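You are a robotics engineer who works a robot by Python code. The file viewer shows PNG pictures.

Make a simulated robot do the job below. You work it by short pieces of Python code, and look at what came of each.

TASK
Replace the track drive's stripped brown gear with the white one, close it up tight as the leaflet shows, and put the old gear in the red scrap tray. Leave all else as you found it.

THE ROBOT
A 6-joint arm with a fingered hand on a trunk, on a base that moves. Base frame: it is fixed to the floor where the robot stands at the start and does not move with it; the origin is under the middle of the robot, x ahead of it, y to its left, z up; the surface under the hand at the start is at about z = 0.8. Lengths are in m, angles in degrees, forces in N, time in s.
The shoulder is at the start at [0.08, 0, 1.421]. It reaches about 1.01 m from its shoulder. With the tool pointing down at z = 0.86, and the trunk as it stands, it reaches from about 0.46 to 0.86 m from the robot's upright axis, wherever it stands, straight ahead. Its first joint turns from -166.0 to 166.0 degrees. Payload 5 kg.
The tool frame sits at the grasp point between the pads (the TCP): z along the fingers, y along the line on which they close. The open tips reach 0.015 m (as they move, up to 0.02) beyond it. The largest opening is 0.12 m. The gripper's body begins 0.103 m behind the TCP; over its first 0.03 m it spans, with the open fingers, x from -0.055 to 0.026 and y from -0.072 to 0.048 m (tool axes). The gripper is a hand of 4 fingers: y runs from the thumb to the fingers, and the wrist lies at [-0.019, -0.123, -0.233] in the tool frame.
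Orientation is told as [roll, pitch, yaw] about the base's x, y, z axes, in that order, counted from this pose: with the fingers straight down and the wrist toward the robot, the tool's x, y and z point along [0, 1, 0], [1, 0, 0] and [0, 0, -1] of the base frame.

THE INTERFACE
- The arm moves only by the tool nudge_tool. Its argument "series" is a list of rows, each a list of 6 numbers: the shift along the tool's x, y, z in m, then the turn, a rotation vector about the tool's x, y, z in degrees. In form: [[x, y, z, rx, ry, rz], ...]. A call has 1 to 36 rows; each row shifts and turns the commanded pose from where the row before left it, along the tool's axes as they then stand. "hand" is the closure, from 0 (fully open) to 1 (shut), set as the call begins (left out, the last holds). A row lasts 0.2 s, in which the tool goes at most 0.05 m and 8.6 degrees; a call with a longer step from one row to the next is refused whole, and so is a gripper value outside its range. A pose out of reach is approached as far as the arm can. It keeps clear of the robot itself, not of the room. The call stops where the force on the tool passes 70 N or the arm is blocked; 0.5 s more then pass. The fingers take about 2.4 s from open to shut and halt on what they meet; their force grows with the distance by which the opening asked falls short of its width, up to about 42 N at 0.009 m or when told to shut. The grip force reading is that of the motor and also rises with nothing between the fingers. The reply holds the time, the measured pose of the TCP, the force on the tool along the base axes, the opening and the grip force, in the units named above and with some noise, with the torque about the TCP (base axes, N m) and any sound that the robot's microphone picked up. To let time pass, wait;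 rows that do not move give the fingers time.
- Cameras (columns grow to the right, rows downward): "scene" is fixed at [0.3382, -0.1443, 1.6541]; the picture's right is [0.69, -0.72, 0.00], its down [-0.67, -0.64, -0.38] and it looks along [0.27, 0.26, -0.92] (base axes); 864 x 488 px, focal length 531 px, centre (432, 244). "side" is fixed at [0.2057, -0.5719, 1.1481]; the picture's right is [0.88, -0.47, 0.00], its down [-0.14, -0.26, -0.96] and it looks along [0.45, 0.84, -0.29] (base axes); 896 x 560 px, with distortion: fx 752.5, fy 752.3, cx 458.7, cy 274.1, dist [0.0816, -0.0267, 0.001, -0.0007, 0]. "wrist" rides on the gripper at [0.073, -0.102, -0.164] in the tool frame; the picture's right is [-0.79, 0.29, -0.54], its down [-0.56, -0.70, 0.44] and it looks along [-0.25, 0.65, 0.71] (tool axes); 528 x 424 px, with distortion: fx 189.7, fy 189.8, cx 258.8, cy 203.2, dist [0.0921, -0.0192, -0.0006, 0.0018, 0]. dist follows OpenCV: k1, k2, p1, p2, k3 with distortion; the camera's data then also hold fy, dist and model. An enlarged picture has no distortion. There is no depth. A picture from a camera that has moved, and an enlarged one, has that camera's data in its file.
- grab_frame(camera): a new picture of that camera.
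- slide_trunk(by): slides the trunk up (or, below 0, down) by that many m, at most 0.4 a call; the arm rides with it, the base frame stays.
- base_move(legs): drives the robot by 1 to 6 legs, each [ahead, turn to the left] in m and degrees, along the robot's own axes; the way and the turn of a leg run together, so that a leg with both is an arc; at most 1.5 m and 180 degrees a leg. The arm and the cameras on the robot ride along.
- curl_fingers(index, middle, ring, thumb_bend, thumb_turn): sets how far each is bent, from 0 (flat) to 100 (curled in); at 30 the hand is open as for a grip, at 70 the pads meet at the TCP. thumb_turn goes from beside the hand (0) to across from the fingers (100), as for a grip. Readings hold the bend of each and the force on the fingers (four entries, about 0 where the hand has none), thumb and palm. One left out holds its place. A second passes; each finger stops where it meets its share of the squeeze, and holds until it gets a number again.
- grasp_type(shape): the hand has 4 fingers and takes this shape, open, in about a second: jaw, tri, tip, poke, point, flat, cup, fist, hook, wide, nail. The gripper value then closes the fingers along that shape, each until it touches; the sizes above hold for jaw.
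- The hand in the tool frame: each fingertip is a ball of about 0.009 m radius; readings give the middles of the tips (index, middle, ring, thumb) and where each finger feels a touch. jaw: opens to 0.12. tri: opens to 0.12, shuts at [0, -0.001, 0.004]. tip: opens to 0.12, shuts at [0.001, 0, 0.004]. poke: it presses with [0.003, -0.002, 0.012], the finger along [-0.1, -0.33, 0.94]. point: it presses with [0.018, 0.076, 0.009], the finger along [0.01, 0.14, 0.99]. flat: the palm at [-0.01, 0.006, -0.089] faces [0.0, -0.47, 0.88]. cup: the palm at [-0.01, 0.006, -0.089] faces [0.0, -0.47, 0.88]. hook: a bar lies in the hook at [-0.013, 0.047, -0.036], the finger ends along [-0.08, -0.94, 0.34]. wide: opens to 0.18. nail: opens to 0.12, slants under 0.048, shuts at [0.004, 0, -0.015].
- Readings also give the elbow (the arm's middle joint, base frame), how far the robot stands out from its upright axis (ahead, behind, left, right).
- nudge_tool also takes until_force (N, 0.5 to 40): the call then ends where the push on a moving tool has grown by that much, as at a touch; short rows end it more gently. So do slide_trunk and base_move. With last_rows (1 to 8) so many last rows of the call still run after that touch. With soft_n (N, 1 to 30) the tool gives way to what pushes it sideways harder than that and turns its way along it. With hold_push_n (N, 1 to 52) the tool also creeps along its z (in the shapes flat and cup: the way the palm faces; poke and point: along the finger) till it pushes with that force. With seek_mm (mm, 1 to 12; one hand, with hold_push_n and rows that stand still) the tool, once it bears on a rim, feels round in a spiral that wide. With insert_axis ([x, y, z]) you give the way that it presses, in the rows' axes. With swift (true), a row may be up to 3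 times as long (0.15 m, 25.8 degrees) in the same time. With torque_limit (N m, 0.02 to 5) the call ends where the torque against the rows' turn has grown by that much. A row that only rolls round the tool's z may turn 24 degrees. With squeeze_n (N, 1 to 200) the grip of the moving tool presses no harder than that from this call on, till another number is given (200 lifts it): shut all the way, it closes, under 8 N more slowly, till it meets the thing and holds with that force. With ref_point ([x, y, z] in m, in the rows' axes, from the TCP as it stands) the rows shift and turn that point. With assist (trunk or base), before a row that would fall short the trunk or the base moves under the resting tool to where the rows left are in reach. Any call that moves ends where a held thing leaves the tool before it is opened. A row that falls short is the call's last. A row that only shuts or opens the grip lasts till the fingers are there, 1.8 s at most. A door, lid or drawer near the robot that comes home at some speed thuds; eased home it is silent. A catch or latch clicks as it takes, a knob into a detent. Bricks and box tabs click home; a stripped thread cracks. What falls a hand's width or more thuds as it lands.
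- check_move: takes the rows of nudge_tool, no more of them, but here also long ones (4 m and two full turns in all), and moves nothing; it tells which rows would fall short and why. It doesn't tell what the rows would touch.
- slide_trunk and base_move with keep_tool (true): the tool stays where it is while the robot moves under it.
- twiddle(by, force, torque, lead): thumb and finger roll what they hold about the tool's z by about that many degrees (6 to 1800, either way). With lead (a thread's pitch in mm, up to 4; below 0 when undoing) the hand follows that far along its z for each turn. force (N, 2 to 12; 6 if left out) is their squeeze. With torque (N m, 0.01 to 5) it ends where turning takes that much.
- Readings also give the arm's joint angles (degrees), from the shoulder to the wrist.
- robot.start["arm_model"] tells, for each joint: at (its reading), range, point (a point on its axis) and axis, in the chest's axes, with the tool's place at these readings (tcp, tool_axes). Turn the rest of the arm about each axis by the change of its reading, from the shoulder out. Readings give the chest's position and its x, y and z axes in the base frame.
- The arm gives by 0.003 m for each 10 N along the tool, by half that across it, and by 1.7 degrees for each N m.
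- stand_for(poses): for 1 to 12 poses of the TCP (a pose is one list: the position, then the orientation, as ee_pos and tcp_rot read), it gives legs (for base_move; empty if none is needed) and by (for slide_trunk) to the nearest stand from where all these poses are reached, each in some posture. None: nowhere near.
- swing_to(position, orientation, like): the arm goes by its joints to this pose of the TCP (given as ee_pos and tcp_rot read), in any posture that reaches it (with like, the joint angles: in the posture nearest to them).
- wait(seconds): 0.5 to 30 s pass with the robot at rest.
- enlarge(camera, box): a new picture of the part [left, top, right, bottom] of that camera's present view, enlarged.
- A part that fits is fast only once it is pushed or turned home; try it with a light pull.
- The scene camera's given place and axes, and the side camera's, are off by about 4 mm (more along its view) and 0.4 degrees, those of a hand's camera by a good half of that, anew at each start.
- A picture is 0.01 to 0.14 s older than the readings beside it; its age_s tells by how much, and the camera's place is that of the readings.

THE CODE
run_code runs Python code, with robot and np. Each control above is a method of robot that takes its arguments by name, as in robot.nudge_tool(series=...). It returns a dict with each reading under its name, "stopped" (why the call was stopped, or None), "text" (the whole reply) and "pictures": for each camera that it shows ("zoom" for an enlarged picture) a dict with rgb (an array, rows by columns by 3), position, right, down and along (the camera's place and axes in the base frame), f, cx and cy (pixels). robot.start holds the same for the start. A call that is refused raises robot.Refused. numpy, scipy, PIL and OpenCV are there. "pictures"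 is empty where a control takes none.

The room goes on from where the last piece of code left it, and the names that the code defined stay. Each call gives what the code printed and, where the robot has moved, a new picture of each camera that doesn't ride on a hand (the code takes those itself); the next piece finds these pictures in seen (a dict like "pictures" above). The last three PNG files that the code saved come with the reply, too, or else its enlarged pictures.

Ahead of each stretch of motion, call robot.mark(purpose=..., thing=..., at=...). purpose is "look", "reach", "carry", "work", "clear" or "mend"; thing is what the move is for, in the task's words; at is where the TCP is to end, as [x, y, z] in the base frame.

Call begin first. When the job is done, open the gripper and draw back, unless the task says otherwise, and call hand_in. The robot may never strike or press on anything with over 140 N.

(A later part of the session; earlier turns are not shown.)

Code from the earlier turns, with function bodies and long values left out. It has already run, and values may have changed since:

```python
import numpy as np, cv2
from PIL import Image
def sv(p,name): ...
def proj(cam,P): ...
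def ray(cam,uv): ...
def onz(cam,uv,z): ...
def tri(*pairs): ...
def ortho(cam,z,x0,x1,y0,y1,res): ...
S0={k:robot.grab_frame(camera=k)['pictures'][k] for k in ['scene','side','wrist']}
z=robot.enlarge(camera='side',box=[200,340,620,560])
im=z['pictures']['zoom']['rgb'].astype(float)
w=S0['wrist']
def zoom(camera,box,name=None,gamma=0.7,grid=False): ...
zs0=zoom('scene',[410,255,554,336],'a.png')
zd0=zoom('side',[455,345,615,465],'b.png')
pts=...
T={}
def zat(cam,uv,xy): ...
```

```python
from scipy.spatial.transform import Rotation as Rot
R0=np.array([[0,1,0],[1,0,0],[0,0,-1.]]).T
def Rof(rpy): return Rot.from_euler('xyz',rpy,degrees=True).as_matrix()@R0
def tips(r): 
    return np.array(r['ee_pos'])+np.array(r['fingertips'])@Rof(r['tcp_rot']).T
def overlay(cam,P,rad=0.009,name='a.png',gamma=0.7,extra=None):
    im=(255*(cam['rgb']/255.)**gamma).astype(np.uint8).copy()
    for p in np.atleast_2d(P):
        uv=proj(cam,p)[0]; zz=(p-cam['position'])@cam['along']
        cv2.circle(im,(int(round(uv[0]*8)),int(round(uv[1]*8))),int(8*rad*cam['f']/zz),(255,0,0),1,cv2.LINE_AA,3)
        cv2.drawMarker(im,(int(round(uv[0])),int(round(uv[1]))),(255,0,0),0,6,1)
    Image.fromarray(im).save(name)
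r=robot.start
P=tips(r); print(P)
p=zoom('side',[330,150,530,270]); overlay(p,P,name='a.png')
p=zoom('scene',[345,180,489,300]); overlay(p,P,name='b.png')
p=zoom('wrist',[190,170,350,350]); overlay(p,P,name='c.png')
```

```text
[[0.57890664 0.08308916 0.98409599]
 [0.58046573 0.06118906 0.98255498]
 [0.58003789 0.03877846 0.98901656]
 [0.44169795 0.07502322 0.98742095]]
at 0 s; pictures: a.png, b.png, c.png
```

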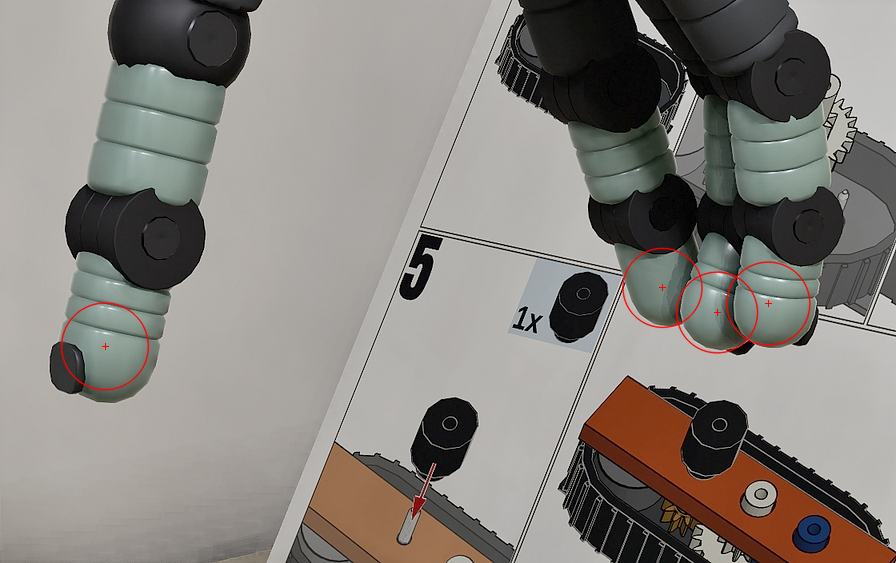

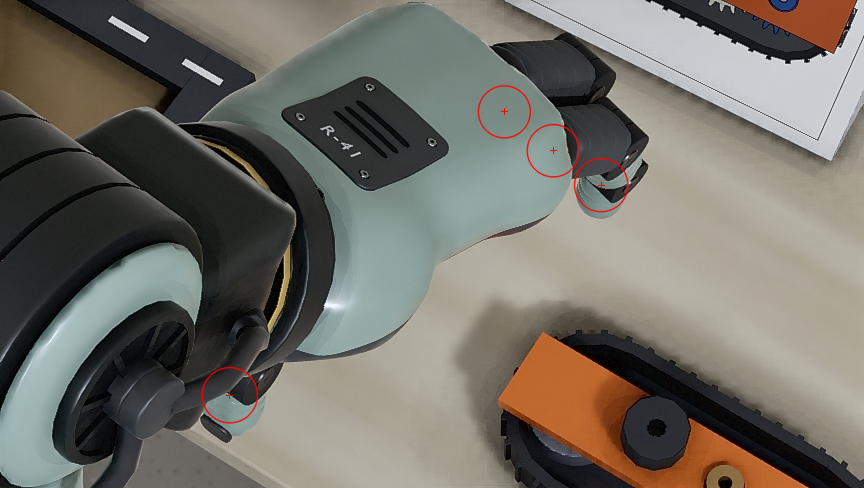

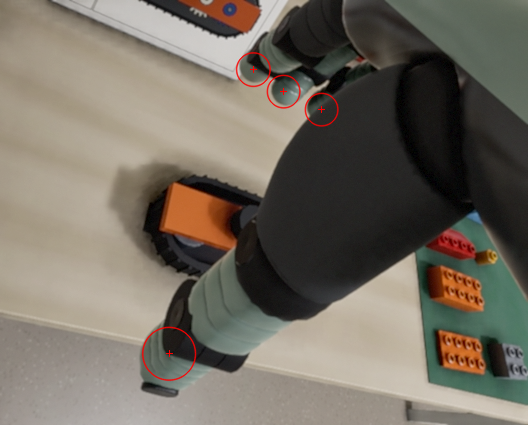

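```python
from scipy.spatial.transform import Slerp
from scipy.interpolate import CubicSpline, PchipInterpolator
g=robot.grab_frame(camera='wrist'); print(g.keys(), g['text'])
class St: pass
st=St(); st.p=np.array(robot.start['ee_pos'],float); st.R=Rof([0,0,0]); st.last=robot.start
def Ry(yaw): return Rof([0,0,yaw])
def rows_from(poses,p=None,R=None):
    p=st.p.copy() if p is None else p; R=st.R.copy() if R is None else R
    rows=[]
    for q,Q in poses:
        rows.append(list(R.T@(q-p))+list(np.degrees(Rot.from_matrix(R.T@Q).as_rotvec())))
        p,R=q,Q
    return [[float(x) for x in r] for r in rows]
def plan(wps,v=0.035,w=7.0,ease=True,nmin=2):
    # wps: list of (pos, R or yaw or None); smooth curve through them
    P=[st.p.copy()]; Rs=[st.R.copy()]
    for q,Q in wps:
        P.append(np.array(q,float)); Rs.append(Rs[-1] if Q is None else (Ry(Q) if np.isscalar(Q) else Q))
    P=np.array(P); RR=Rot.from_matrix(np.array(Rs))
    seg=[max(np.linalg.norm(P[i+1]-P[i])/v,np.degrees((RR[i].inv()*RR[i+1]).magnitude())/w,0.3) for i in range(len(P)-1)]
    s=np.r_[0,np.cumsum(seg)]
    f=PchipInterpolator(s,P) ; sl=Slerp(s,RR)
    n=max(nmin,int(np.ceil(s[-1]*(1.25 if ease else 1))))
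    while True:
        t=np.arange(1,n+1)/n
        if ease:
            a=0.2; vm=1/(1-a)
            t=np.where(t<a,vm*t*t/(2*a),np.where(t>1-a,1-vm*(1-t)**2/(2*a),vm*(t-a/2)))
        u=np.clip(t*s[-1],0,s[-1])
        poses=[(f(x),sl(x).as_matrix()) for x in u]
        rows=rows_from(poses); A=np.array(rows)
        if np.linalg.norm(A[:,:3],axis=1).max()<0.049 and np.linalg.norm(A[:,3:],axis=1).max()<8.5: break
        n+=1
    return rows,poses
def brief(r):
    print('t',r.get('time_s'),'pos',r['ee_pos'],'rot',r['tcp_rot'],'F',r['force'],'T',r['wrist_torque'],'w',r['gripper_width'],'gf',r['finger_force'],'ff',r['finger forces'],'stopped',r['stopped'])
    ex=[l for l in r['text'].split('\n') if not any(l.startswith(k) for k in ['time_s','ee_pos','tcp_rot','force:','wrist_torque','gripper_width','finger_force','shape','bend','finger forces','fingertips','joint angles','elbow','trunk travel','robot x','stands out','chest'])]
    if ex: print('   ',' | '.join(ex))
def sync(r):
    st.p=np.array(r['ee_pos'],float); st.R=Rof(r['tcp_rot'])
def go(wps,v=0.035,w=7.0,ease=True,nmin=2,still=0,**kw):
    rows,poses=plan(wps,v,w,ease,nmin)
    rows=rows+[[0.]*6]*still
    assert len(rows)<=36,len(rows)
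    r=robot.nudge_tool(series=rows,**kw); st.last=r
    if r['stopped'] or any(k in kw for k in ('hold_push_n','soft_n')): sync(r)
    else: st.p,st.R=poses[-1][0].copy(),poses[-1][1].copy()
    brief(r); print('    cmd',st.p.round(4),'err mm',((np.array(r['ee_pos'])-st.p)*1000).round(1))
    return r
for yaw in (-65,-40,12):
    rows,_=plan([([0.555,0.01,0.97],yaw*0.9),([0.5676,-0.0116,0.89],yaw),([0.5676,-0.0116,0.857],yaw)])
    print(yaw,len(rows),robot.check_move(series=rows)['text'])
rows,_=plan([([0.93,-0.11,0.9],0),([0.93,-0.11,0.83],0)]); print(robot.check_move(series=rows)['text'])
```

```text
dict_keys(['stopped', 'text', 'taken', 'pictures']) taken
-65 15 every row is in reach
fingertips at the last pose, as now bent (base frame): [[0.604, -0.071, 0.853], [0.584, -0.081, 0.852], [0.564, -0.09, 0.857], [0.538, 0.05, 0.855]]
-40 11 every row is in reach
fingertips at the last pose, as now bent (base frame): [[0.625, -0.05, 0.853], [0.611, -0.068, 0.852], [0.597, -0.084, 0.857], [0.515, 0.032, 0.855]]
12 8 every row is in reach
fingertips at the last pose, as now bent (base frame): [[0.632, 0.01, 0.853], [0.638, -0.012, 0.852], [0.642, -0.033, 0.857], [0.5, -0.027, 0.855]]
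would fall short: row 14, 15, 16, 17, 18, 19, 20, 21 (row 14: the arm is stretched; short by 0.005 m and 0.0 degrees; the last pose is in reach with the trunk moved by -0.25 m; with assist the robot looks for a place from which the rows are in reach)
fingertips at the last pose, as now bent (base frame): [[0.998, -0.103, 0.826], [0.999, -0.125, 0.825], [0.999, -0.147, 0.83], [0.861, -0.111, 0.828]]
at 0 s; pictures: scene, side
```

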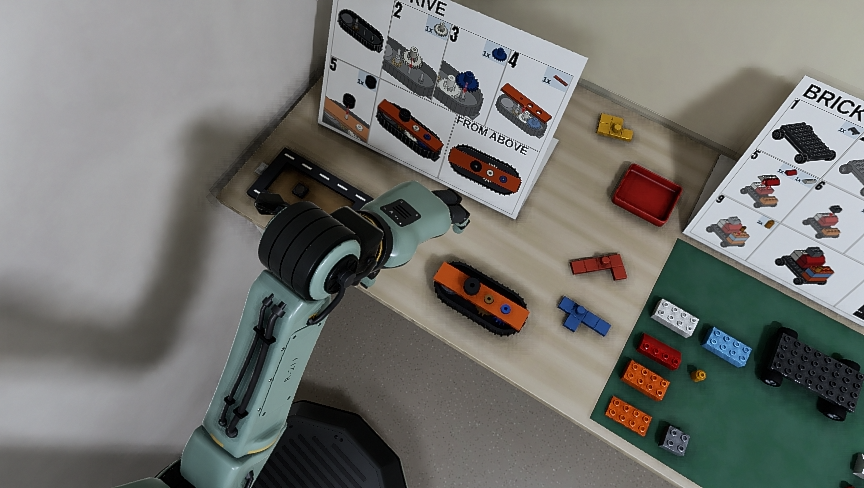

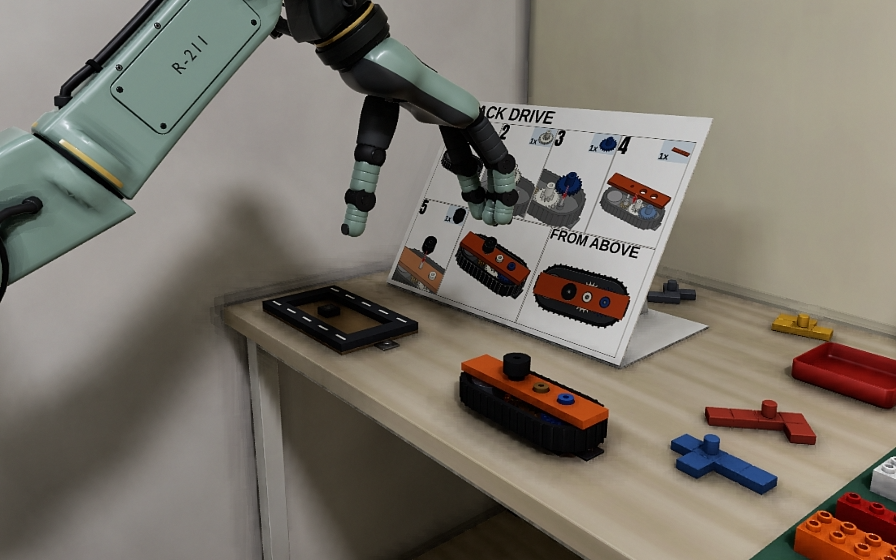

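```python
K=np.array([0.5665,-0.0125,0.861])
robot.mark(purpose='reach',thing='black knob of the track drive',at=[K[0],K[1],0.857])
r=robot.grasp_type(shape='tip'); brief(r); print(r['fingertips'],r['bend'])
r=go([([0.55,0.015,0.975],-45),([K[0],K[1],0.93],-68)],hand=0.58,still=2)
print(r['fingertips'],r['joint angles'],r['elbow'])
def wr(name='a.png',s=2):
    w=robot.grab_frame(camera='wrist')['pictures']['wrist']
    Image.fromarray(w['rgb']).resize((528*s,424*s),Image.LANCZOS).save(name); return w
w1=wr()
```

```text
t 0.9 pos [0.5111, 0.075, 0.9886] rot [0.1, 0.1, -0.1] F [0.0, -0.2, 0.2] T [0.03, 0.01, -0.01] w 0.1159 gf 0.0 ff [0.0, 0.0, 0.0, 0.0, 0.0, 0.0] stopped None
[[0.0012, 0.0641, 0.0054], [-0.0127, -0.0034, -0.0481], [-0.0332, -0.008, -0.0633], [-0.0003, -0.0698, 0.0022]] [32.0, 90.0, 94.0, 30.0, 97.0]
t 4.0 pos [0.566, -0.0134, 0.9292] rot [-0.2, -0.1, -68.0] F [-0.5, 0.7, -0.8] T [0.02, 0.01, 0.01] w 0.0497 gf 0.1 ff [0.0, 0.0, 0.0, 0.1, 0.1, 0.0] stopped None
    mean force: [-0.27, -0.09, 0.15] | joints allow a turn about the tool's z of: [10.0, -150.0]
    cmd [ 0.5665 -0.0125  0.93  ] err mm [-0.5 -0.9 -0.8]
[[0.0, 0.034, 0.0053], [-0.0115, -0.0036, -0.0555], [-0.0333, -0.0076, -0.0656], [0.0005, -0.0343, 0.0024]] [-12.5, 11.3, 0.0, 108.3, -38.7, -108.0, 64.2] [0.1944, 0.0248, 1.0276]
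at 4 s; pictures: scene, side, a.png
```

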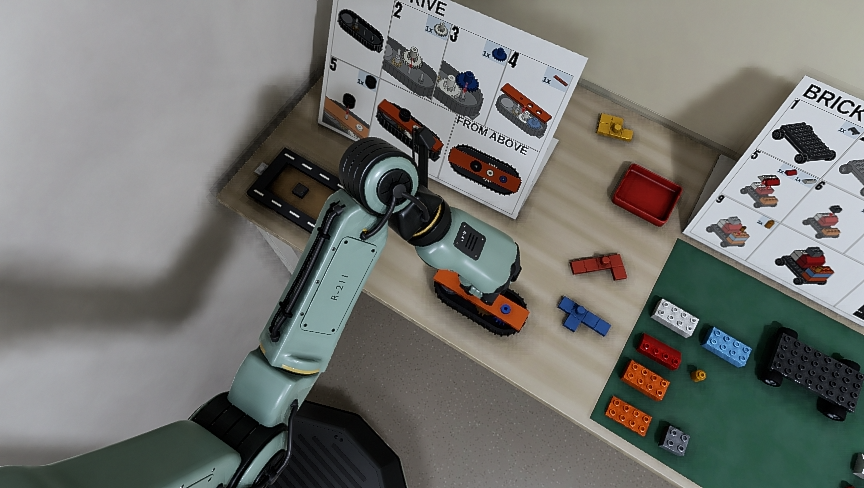

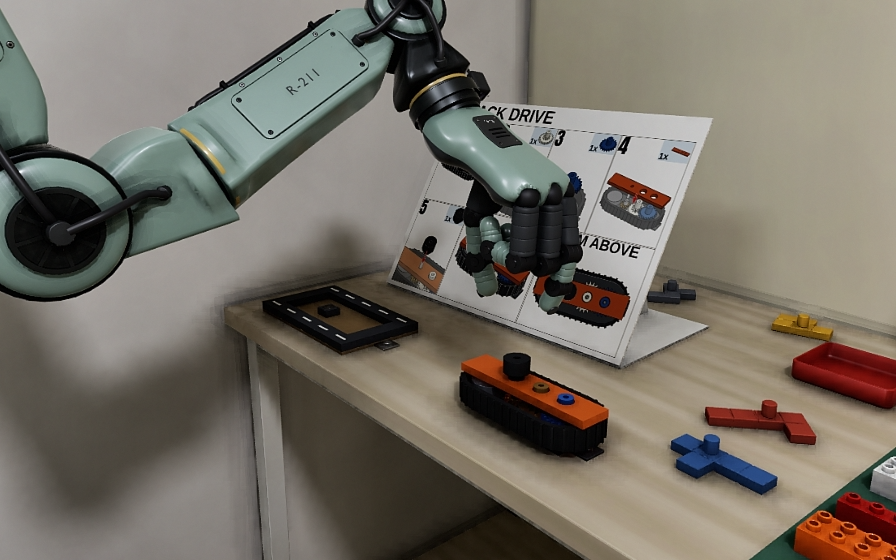

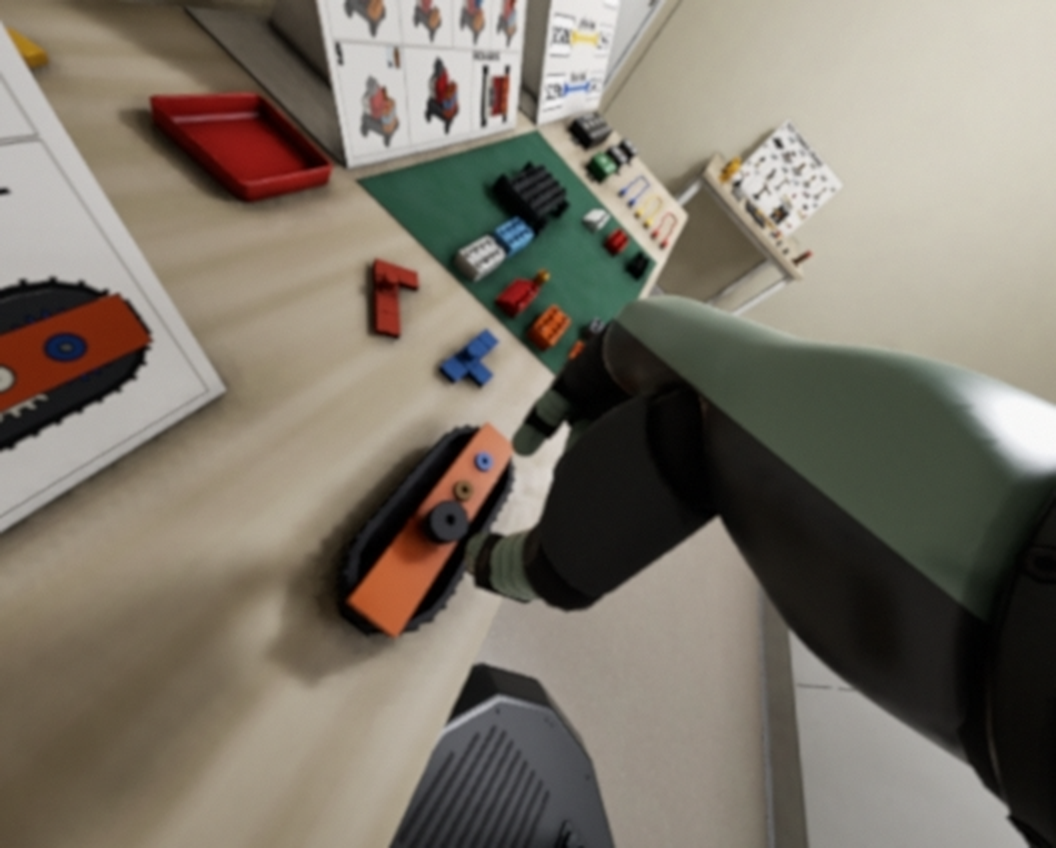

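```python
def zw(box,name,gamma=0.9,s=2,rot=None):
    p=robot.enlarge(camera='wrist',box=[int(round(b)) for b in box])['pictures']['zoom']
    im=Image.fromarray((255*(p['rgb']/255.)**gamma).astype(np.uint8)); im=im.resize((im.width*s,im.height*s),Image.LANCZOS)
    if rot: im=im.rotate(rot,Image.BICUBIC,expand=False)
    im.save(name); return p
pa=zw([265,45,353,135],'a.png')
pb=zw([340,60,428,145],'b.png')
pc=zw([185,215,275,295],'c.png')
```

```text
at 4 s; pictures: a.png, b.png, c.png
```

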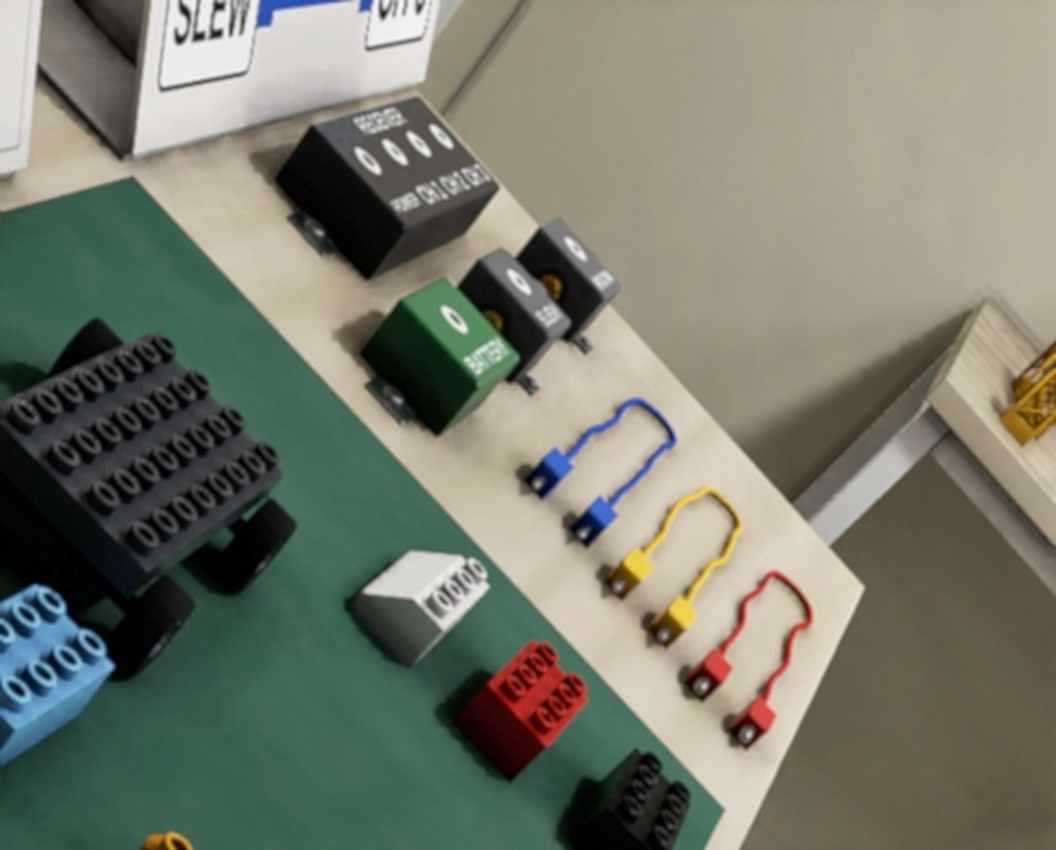

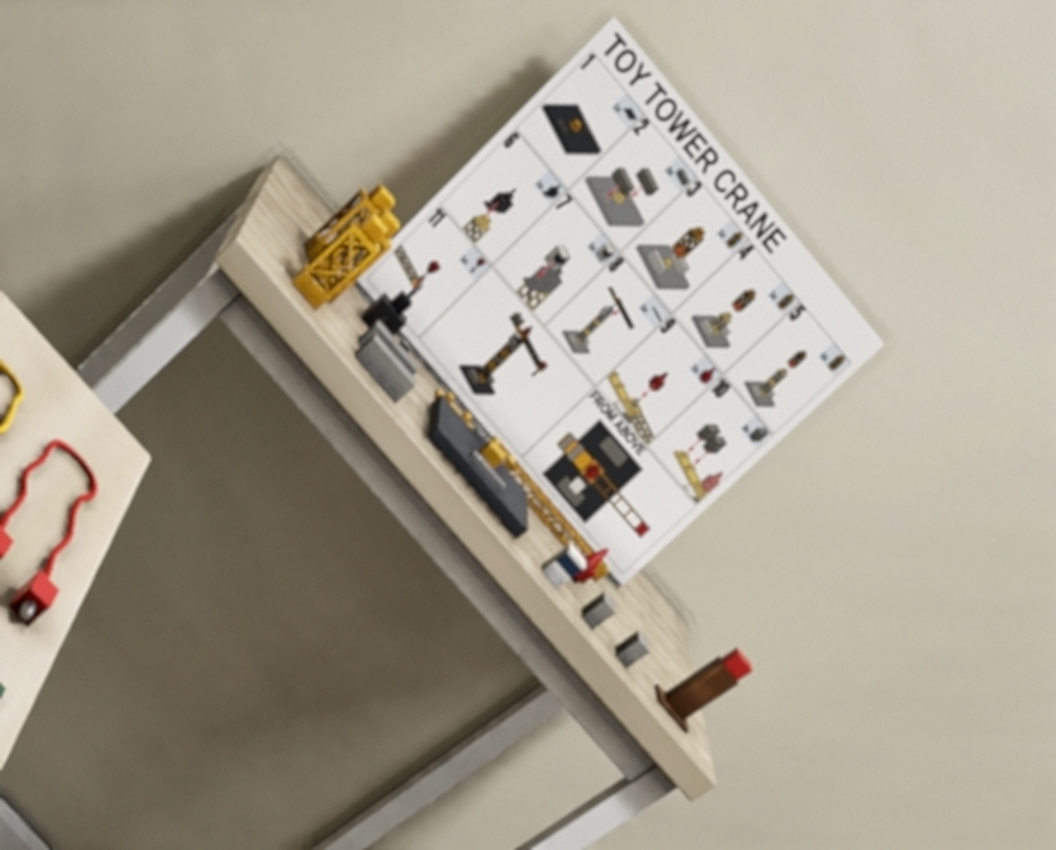

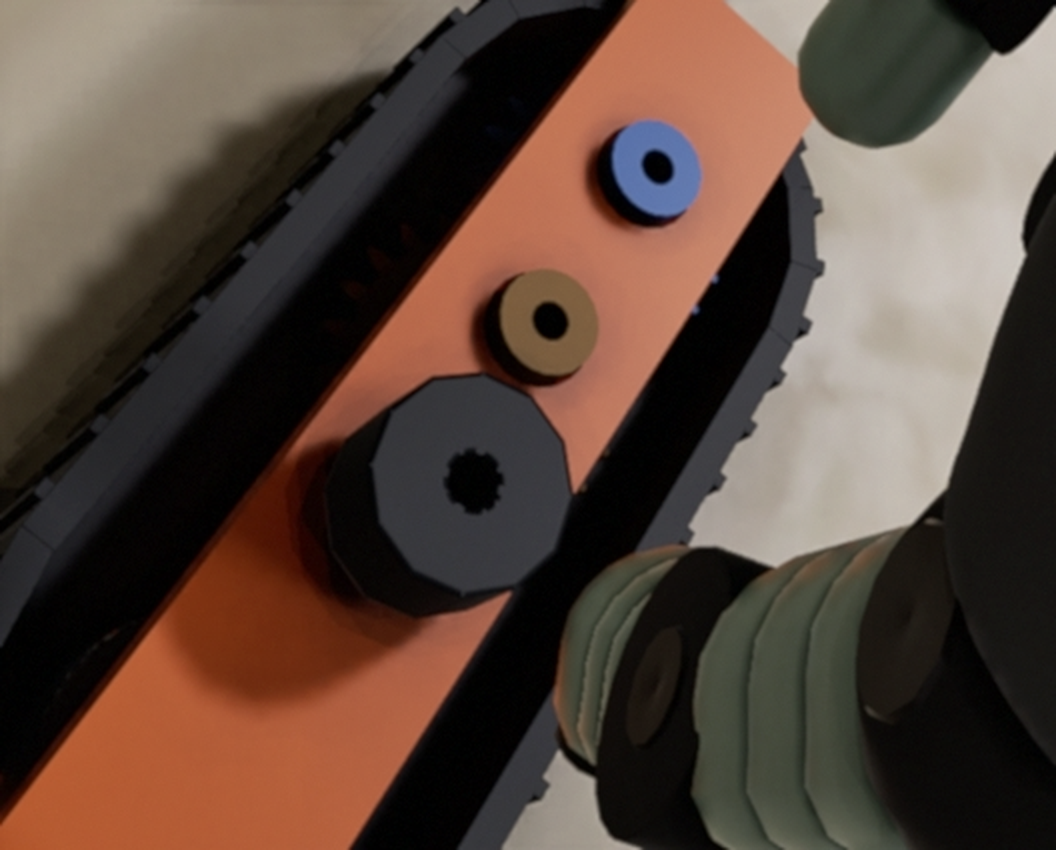

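```python
W={'knob':(474/2,481/2),'brown':(549/2,320/2),'blue':(657/2,167/2)}
for k in W:
    print(k,'wrist on z',onz(pc,W[k],T[k][2]).round(4),'w+side',*tri((pc,W[k]),(zd0,pts[k][1])),'w+scene',*tri((pc,W[k]),(zs0,pts[k][0])))
r=st.last
P=np.array(r['ee_pos'])+np.array([[0.0005,0.034,0.005],[0,-0.0343,0.003]])@Rof(r['tcp_rot']).T
p=zoom('side',[450,235,600,330]); overlay(p,P,name='a.png')
overlay(pc,P,name='b.png')
```

```text
knob wrist on z [ 0.5689 -0.01    0.8606] w+side [ 0.56919423 -0.01055083  0.85996887] [0.39, 0.39] w+scene [ 0.56800037 -0.01099196  0.85780109] [0.73, 0.73]
brown wrist on z [ 0.576  -0.0419  0.8436] w+side [ 0.57619103 -0.04247196  0.84296366] [0.26, 0.26] w+scene [ 0.57496288 -0.04290627  0.84102767] [1.0, 1.0]
blue wrist on z [ 0.5823 -0.0722  0.8435] w+side [ 0.58242841 -0.07268386  0.84299494] [0.23, 0.23] w+scene [ 0.5811224  -0.07285177  0.8416266 ] [1.19, 1.19]
at 4 s; pictures: a.png, b.png
```

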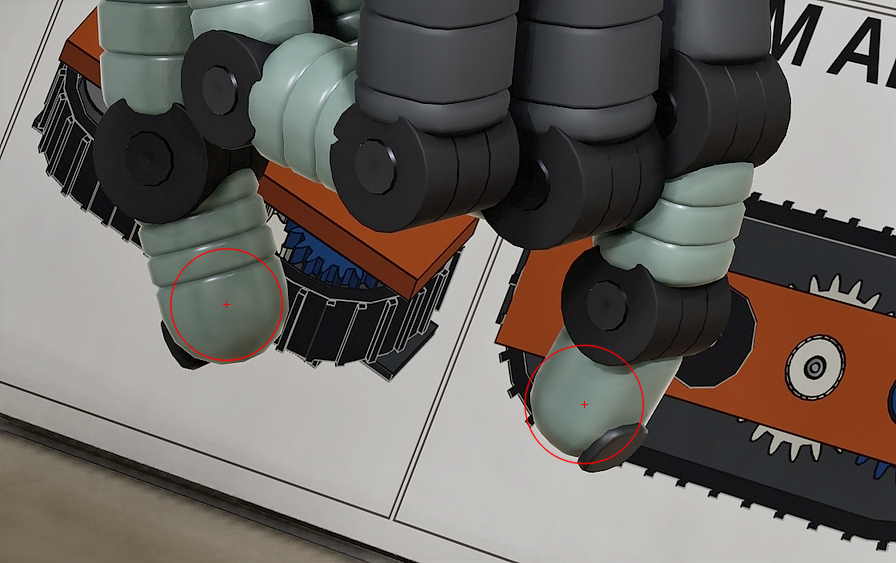

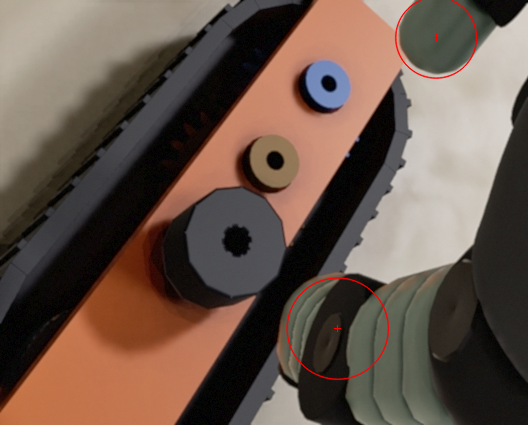

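```python
K=np.array([0.5692,-0.0105,0.860])
robot.mark(purpose='reach',thing='black knob of the track drive',at=[K[0],K[1],0.8587])
r=go([([K[0],K[1],0.885],None),([K[0],K[1],0.8587],None)],v=0.018,hand=0.69,still=2)
print(r['fingertips'])
P=tips(r)[[0,3]]
p=zoom('side',[450,300,600,420]); overlay(p,P,name='a.png')
pc2=zw([215,205,303,290],'b.png')
```

```text
t 5.5 pos [0.5697, -0.0107, 0.86] rot [-0.2, -0.1, -67.9] F [0.5, -0.3, 0.2] T [-0.02, -0.01, 0.0] w 0.0377 gf 0.1 ff [0.2, 0.0, 0.0, 0.1, 0.0, 0.0] stopped None
    mean force: [0.18, 0.19, -0.02] | joints allow a turn about the tool's z of: [30.0, -170.0]
    cmd [ 0.5692 -0.0105  0.8587] err mm [ 0.5 -0.2  1.3]
[[-0.0001, 0.0267, 0.0041], [-0.0106, -0.0038, -0.0567], [-0.0333, -0.0076, -0.0656], [0.0001, -0.0287, 0.0036]]
at 6 s; pictures: scene, side, a.png, b.png
```

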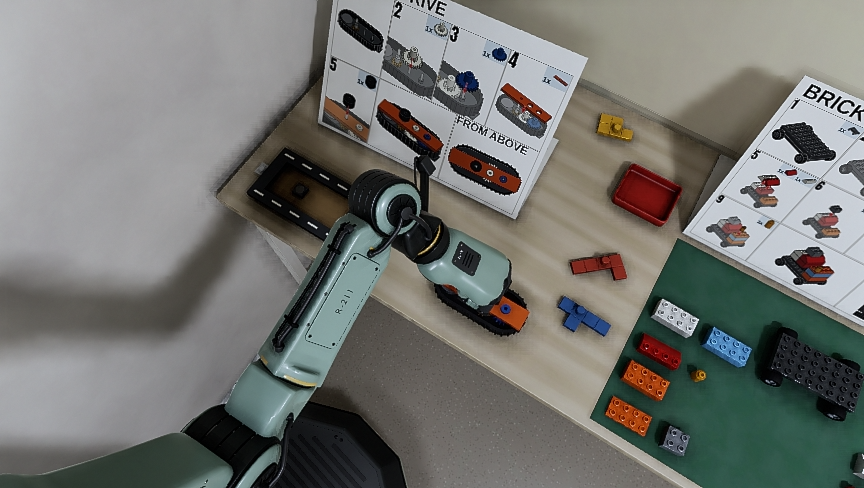

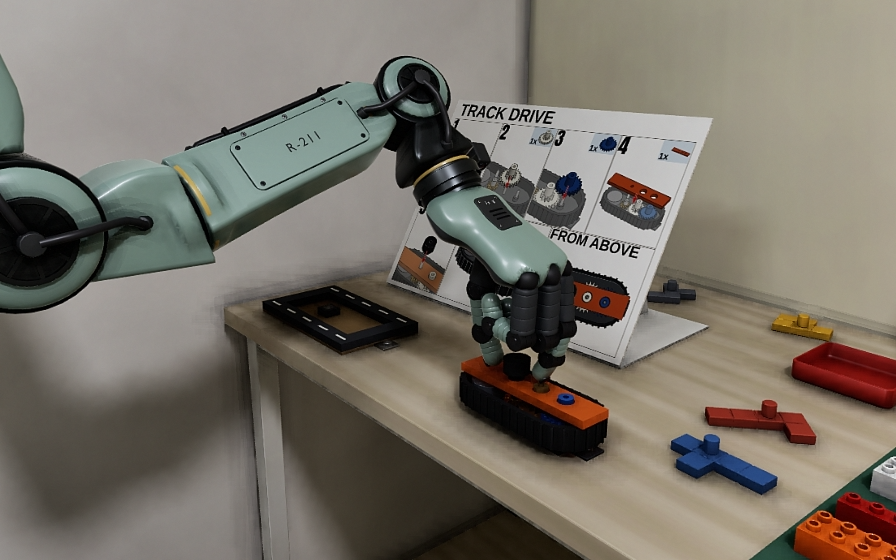

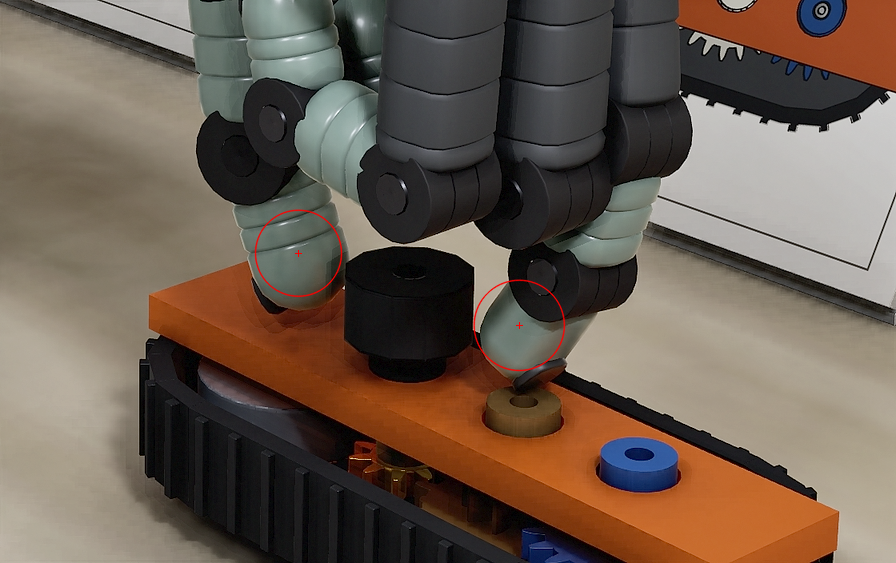

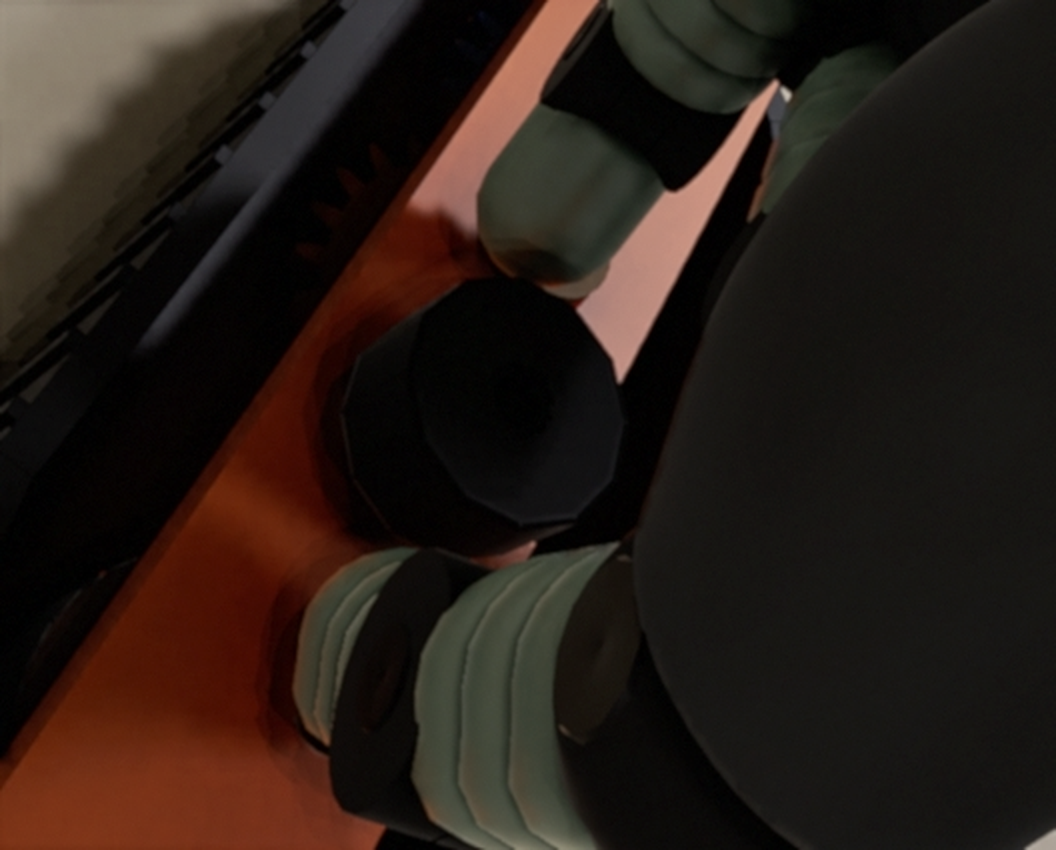

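```python
robot.mark(purpose='work',thing='black knob: take it off its shaft',at=[K[0],K[1],0.89])
Z=[[0.]*6]
r=robot.nudge_tool(series=Z*4,hand=1.0,squeeze_n=20); brief(r); print(r['fingertips'])
r=go([([K[0],K[1],0.8587+0.012],None)],v=0.002,ease=False,until_force=9)
print(r['fingertips'])
p=zoom('side',[450,300,600,420],'a.png')
```

```text
t 7.6 pos [0.5697, -0.0106, 0.8598] rot [-0.2, -0.1, -67.9] F [-0.2, -1.2, -0.3] T [0.01, 0.02, 0.01] w 0.0242 gf 8.7 ff [7.5, 0.0, 0.0, 0.0, 6.9, 0.0] stopped None
    mean force: [0.15, -0.28, 0.32] | touch: [[0.0005, 0.0124, 0.0036], -, -, [0.0005, -0.0138, 0.0026]] | joints allow a turn about the tool's z of: [30.0, -170.0]
[[0.0015, 0.0177, 0.004], [-0.011, -0.0049, -0.0651], [-0.0333, -0.0069, -0.0743], [0.0001, -0.0211, 0.0027]]
t 8.9 pos [0.57, -0.0105, 0.8595] rot [-0.2, -0.1, -67.9] F [-0.4, 0.6, -2.8] T [-0.05, 0.02, 0.05] w 0.0225 gf 19.3 ff [15.6, 0.1, 0.1, 0.0, 16.6, 0.0] stopped stopped in row 4: the force on the tool changed by as much as was asked; the commanded pose now lies on the row's line, as far along as the tool got
    touch: [[0.0006, 0.0121, 0.0039], -, -, [0.0014, -0.0134, 0.0026]] | joints allow a turn about the tool's z of: [30.0, -170.0] | stopped in row 4: the force on the tool changed by as much as was asked; the commanded pose now lies on the row's line, as far along as the tool got
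    cmd [ 0.57   -0.0105  0.8595] err mm [0. 0. 0.]
[[0.002, 0.0166, 0.0045], [-0.0106, -0.003, -0.0689], [-0.0333, -0.0056, -0.0771], [-0.0013, -0.0214, 0.0025]]
at 9 s; pictures: scene, side, a.png
```

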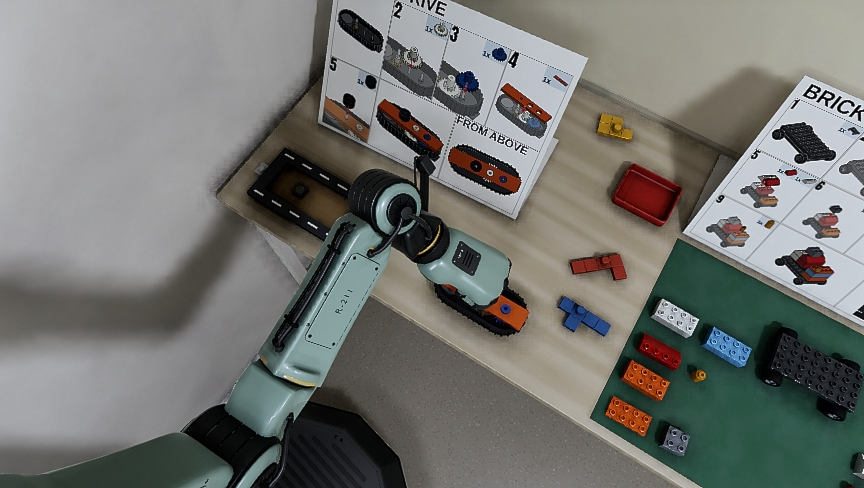

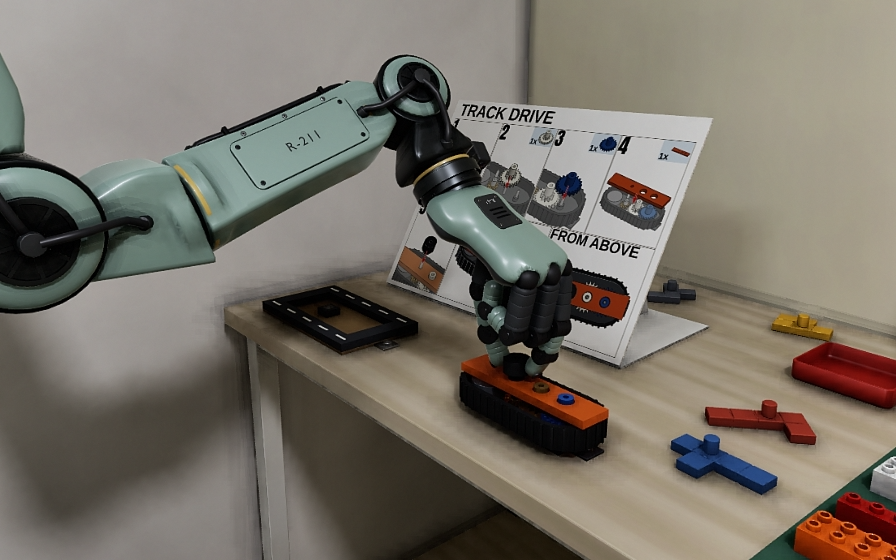

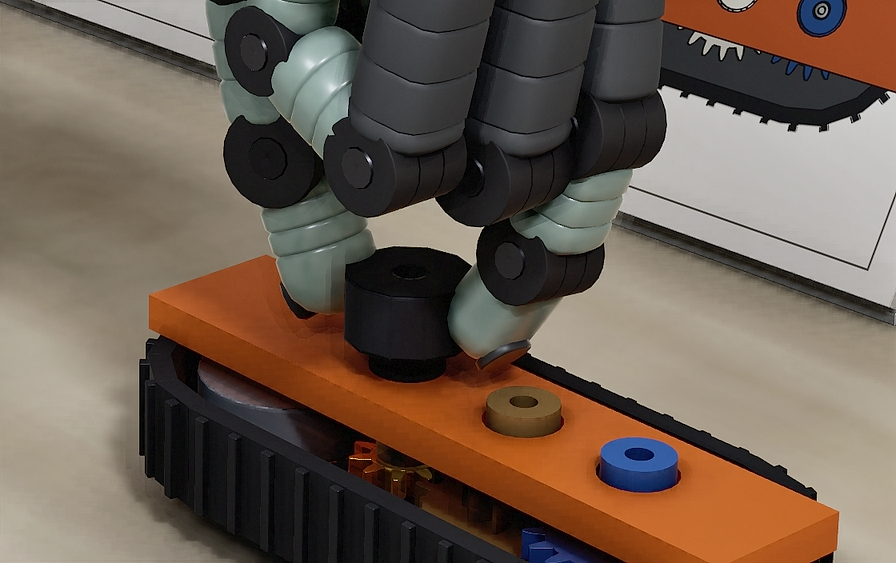

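```python
B=[495,345,560,410]
pk0=zoom('side',[480,340,600,420],gamma=0.55)
robot.mark(purpose='work',thing='black knob: undo it',at=[K[0],K[1],0.859])
rows=[[0,0,0.0005,0,0,-4]]+[[0,0,0,0,0,-8]]*9+[[0,0,0,0,0,-4]]
r=robot.nudge_tool(series=rows,torque_limit=0.35); brief(r); st.last=r; sync(r); print(r['fingertips'],r['joint angles'])
pk1=zoom('side',[480,340,600,420],'b.png',gamma=0.55)
Image.fromarray((255*(pk0['rgb']/255.)**0.55).astype(np.uint8)).save('a.png')
w2=wr('c.png')
```

```text
t 11.5 pos [0.5693, -0.0101, 0.86] rot [-0.3, -0.4, 11.8] F [1.5, 2.1, 0.4] T [0.05, -0.03, -0.07] w 0.0204 gf 17.5 ff [18.7, 0.1, 0.0, 0.1, 17.2, 0.0] stopped None
    touch: [[0.0008, 0.012, 0.0056], -, -, [0.0017, -0.0132, 0.003]] | joints allow a turn about the tool's z of: [110.0, -90.0]
[[0.0014, 0.0179, 0.006], [-0.0106, -0.003, -0.0689], [-0.0327, -0.0035, -0.0785], [0.0, -0.0197, 0.0032]] [8.4, 0.4, 0.0, 109.3, 12.4, -74.4, -19.8]
at 11 s; pictures: scene, side, b.png, a.png, c.png
```

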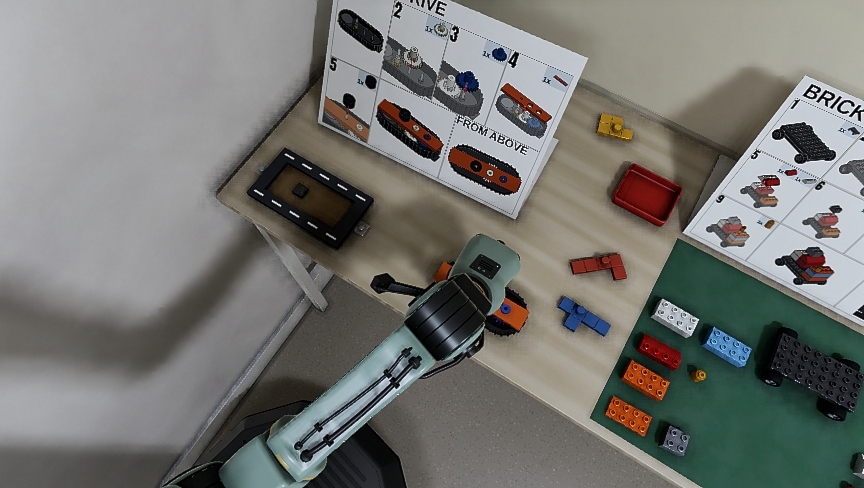

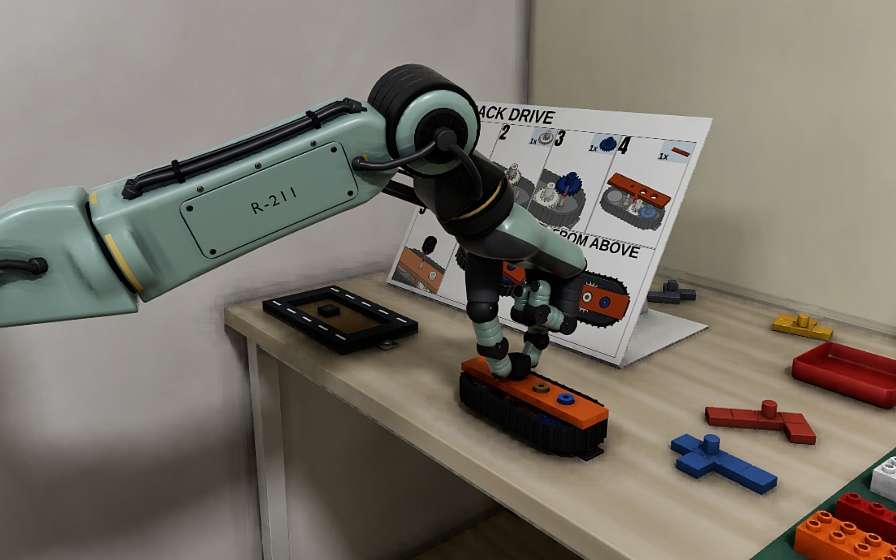

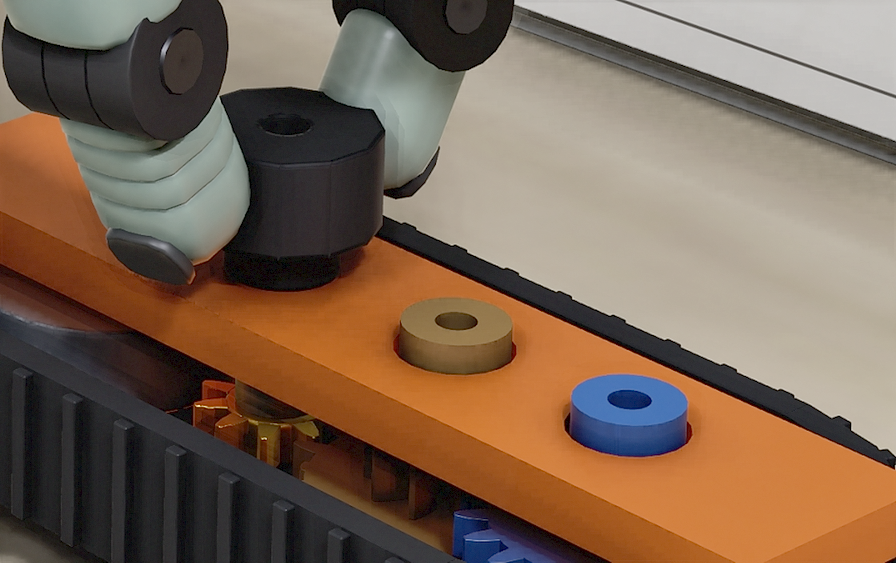

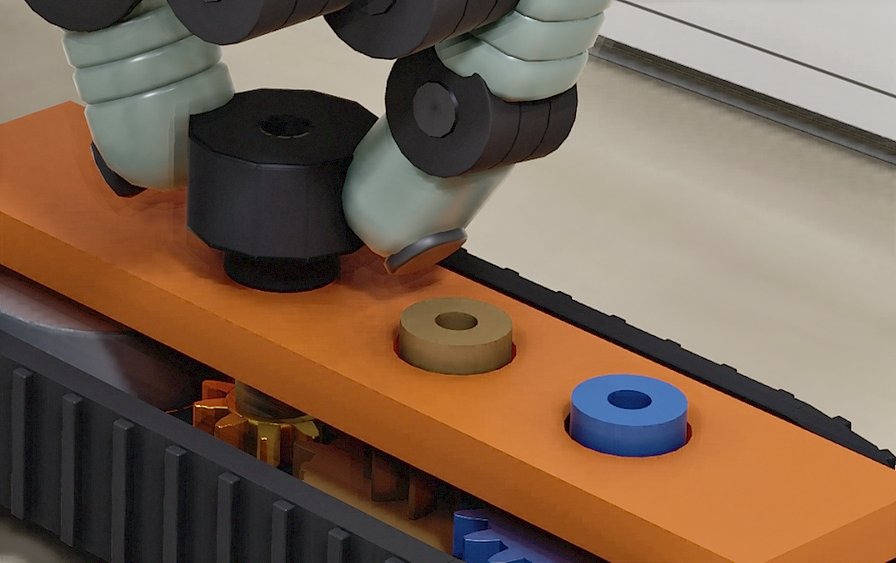

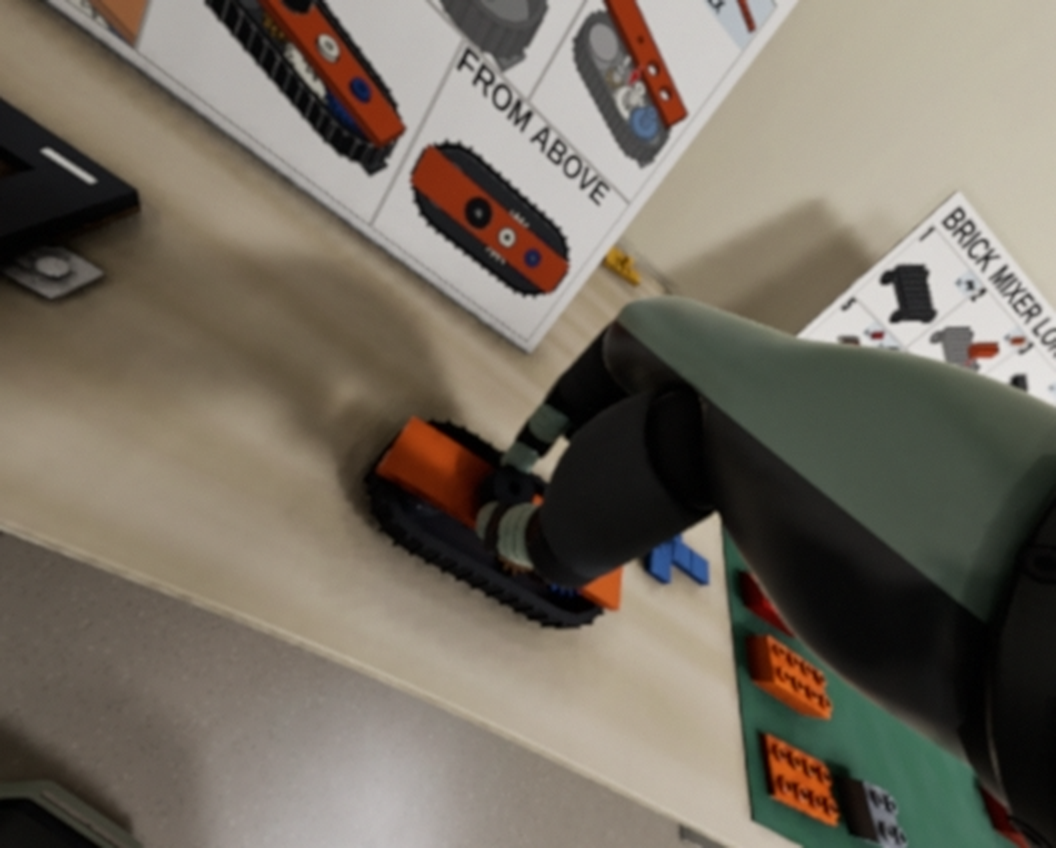

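```python
def gray(p): return p['rgb'].astype(float).mean(2)
a,b=gray(pk0),gray(pk1)
sc=pk0['f']/((K-pk0['position'])@pk0['along']); print('px per mm',sc/1000)
def edge(g,x0,x1,y0,y1):
    pr=g[y0:y1,x0:x1].mean(1); d=np.abs(np.diff(pr)); i=d.argmax(); lo=max(i-2,0); w=d[lo:i+3]
    return y0+(w*np.arange(lo,lo+len(w))).sum()/w.sum()
print('collar bottom',edge(a,275,295,283,300),edge(b,275,295,283,300))
print('top back edge',edge(a,270,300,78,100),edge(b,270,300,78,100))
print('hub ref',edge(a,445,465,290,305),edge(b,445,465,290,305))
im=np.hstack([pk0['rgb'][70:310,170:400],pk1['rgb'][70:310,170:400]])
Image.fromarray((255*(im/255.)**0.45).astype(np.uint8)).resize((1380,720),Image.BICUBIC).save('a.png')
```

```text
px per mm 7.360080357993908
collar bottom 292.1154734411085 290.8723660445515
top back edge 87.78027934125495 86.10806963757801
hub ref 296.7241086587436 296.7894350696992
at 11 s; pictures: a.png
```

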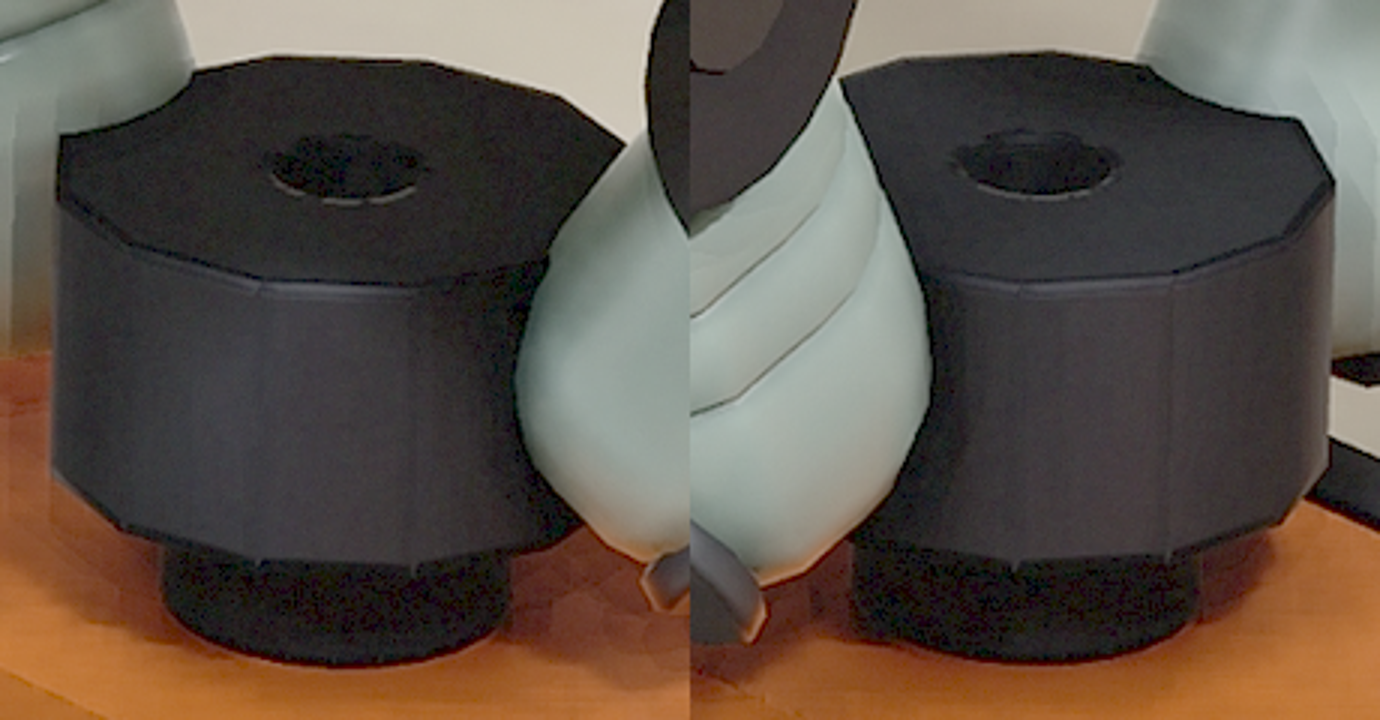

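```python
robot.mark(purpose='work',thing='black knob: unscrew it',at=[K[0],K[1],0.868])
r=robot.twiddle(by=-360,lead=-1.0,force=8); brief(r); st.last=r; sync(r); print(r['fingertips'])
pk2=zoom('side',[480,340,600,420],'b.png',gamma=0.55)
c=gray(pk2)
print('collar bottom',edge(c,275,295,270,300),'top',edge(c,270,300,60,100))
```

```text
t 55.9 pos [0.5666, -0.0106, 0.8619] rot [-0.8, -0.4, 72.5] F [0.4, 0.2, -0.3] T [0.04, 0.01, -0.04] w 0.0289 gf 0.0 ff [0.1, 0.1, 0.0, 0.0, 0.0, 0.0] stopped None
    mean force: [0.22, 0.0, -0.39] | fingers rolled: -360.0 | strokes: 4
[[0.0011, 0.0237, 0.0055], [-0.0108, -0.0052, -0.057], [-0.033, -0.008, -0.0646], [-0.0005, -0.0253, 0.0044]]
collar bottom 274.3269916765755 top 64.44182888184699
at 56 s; pictures: scene, side, b.png
```

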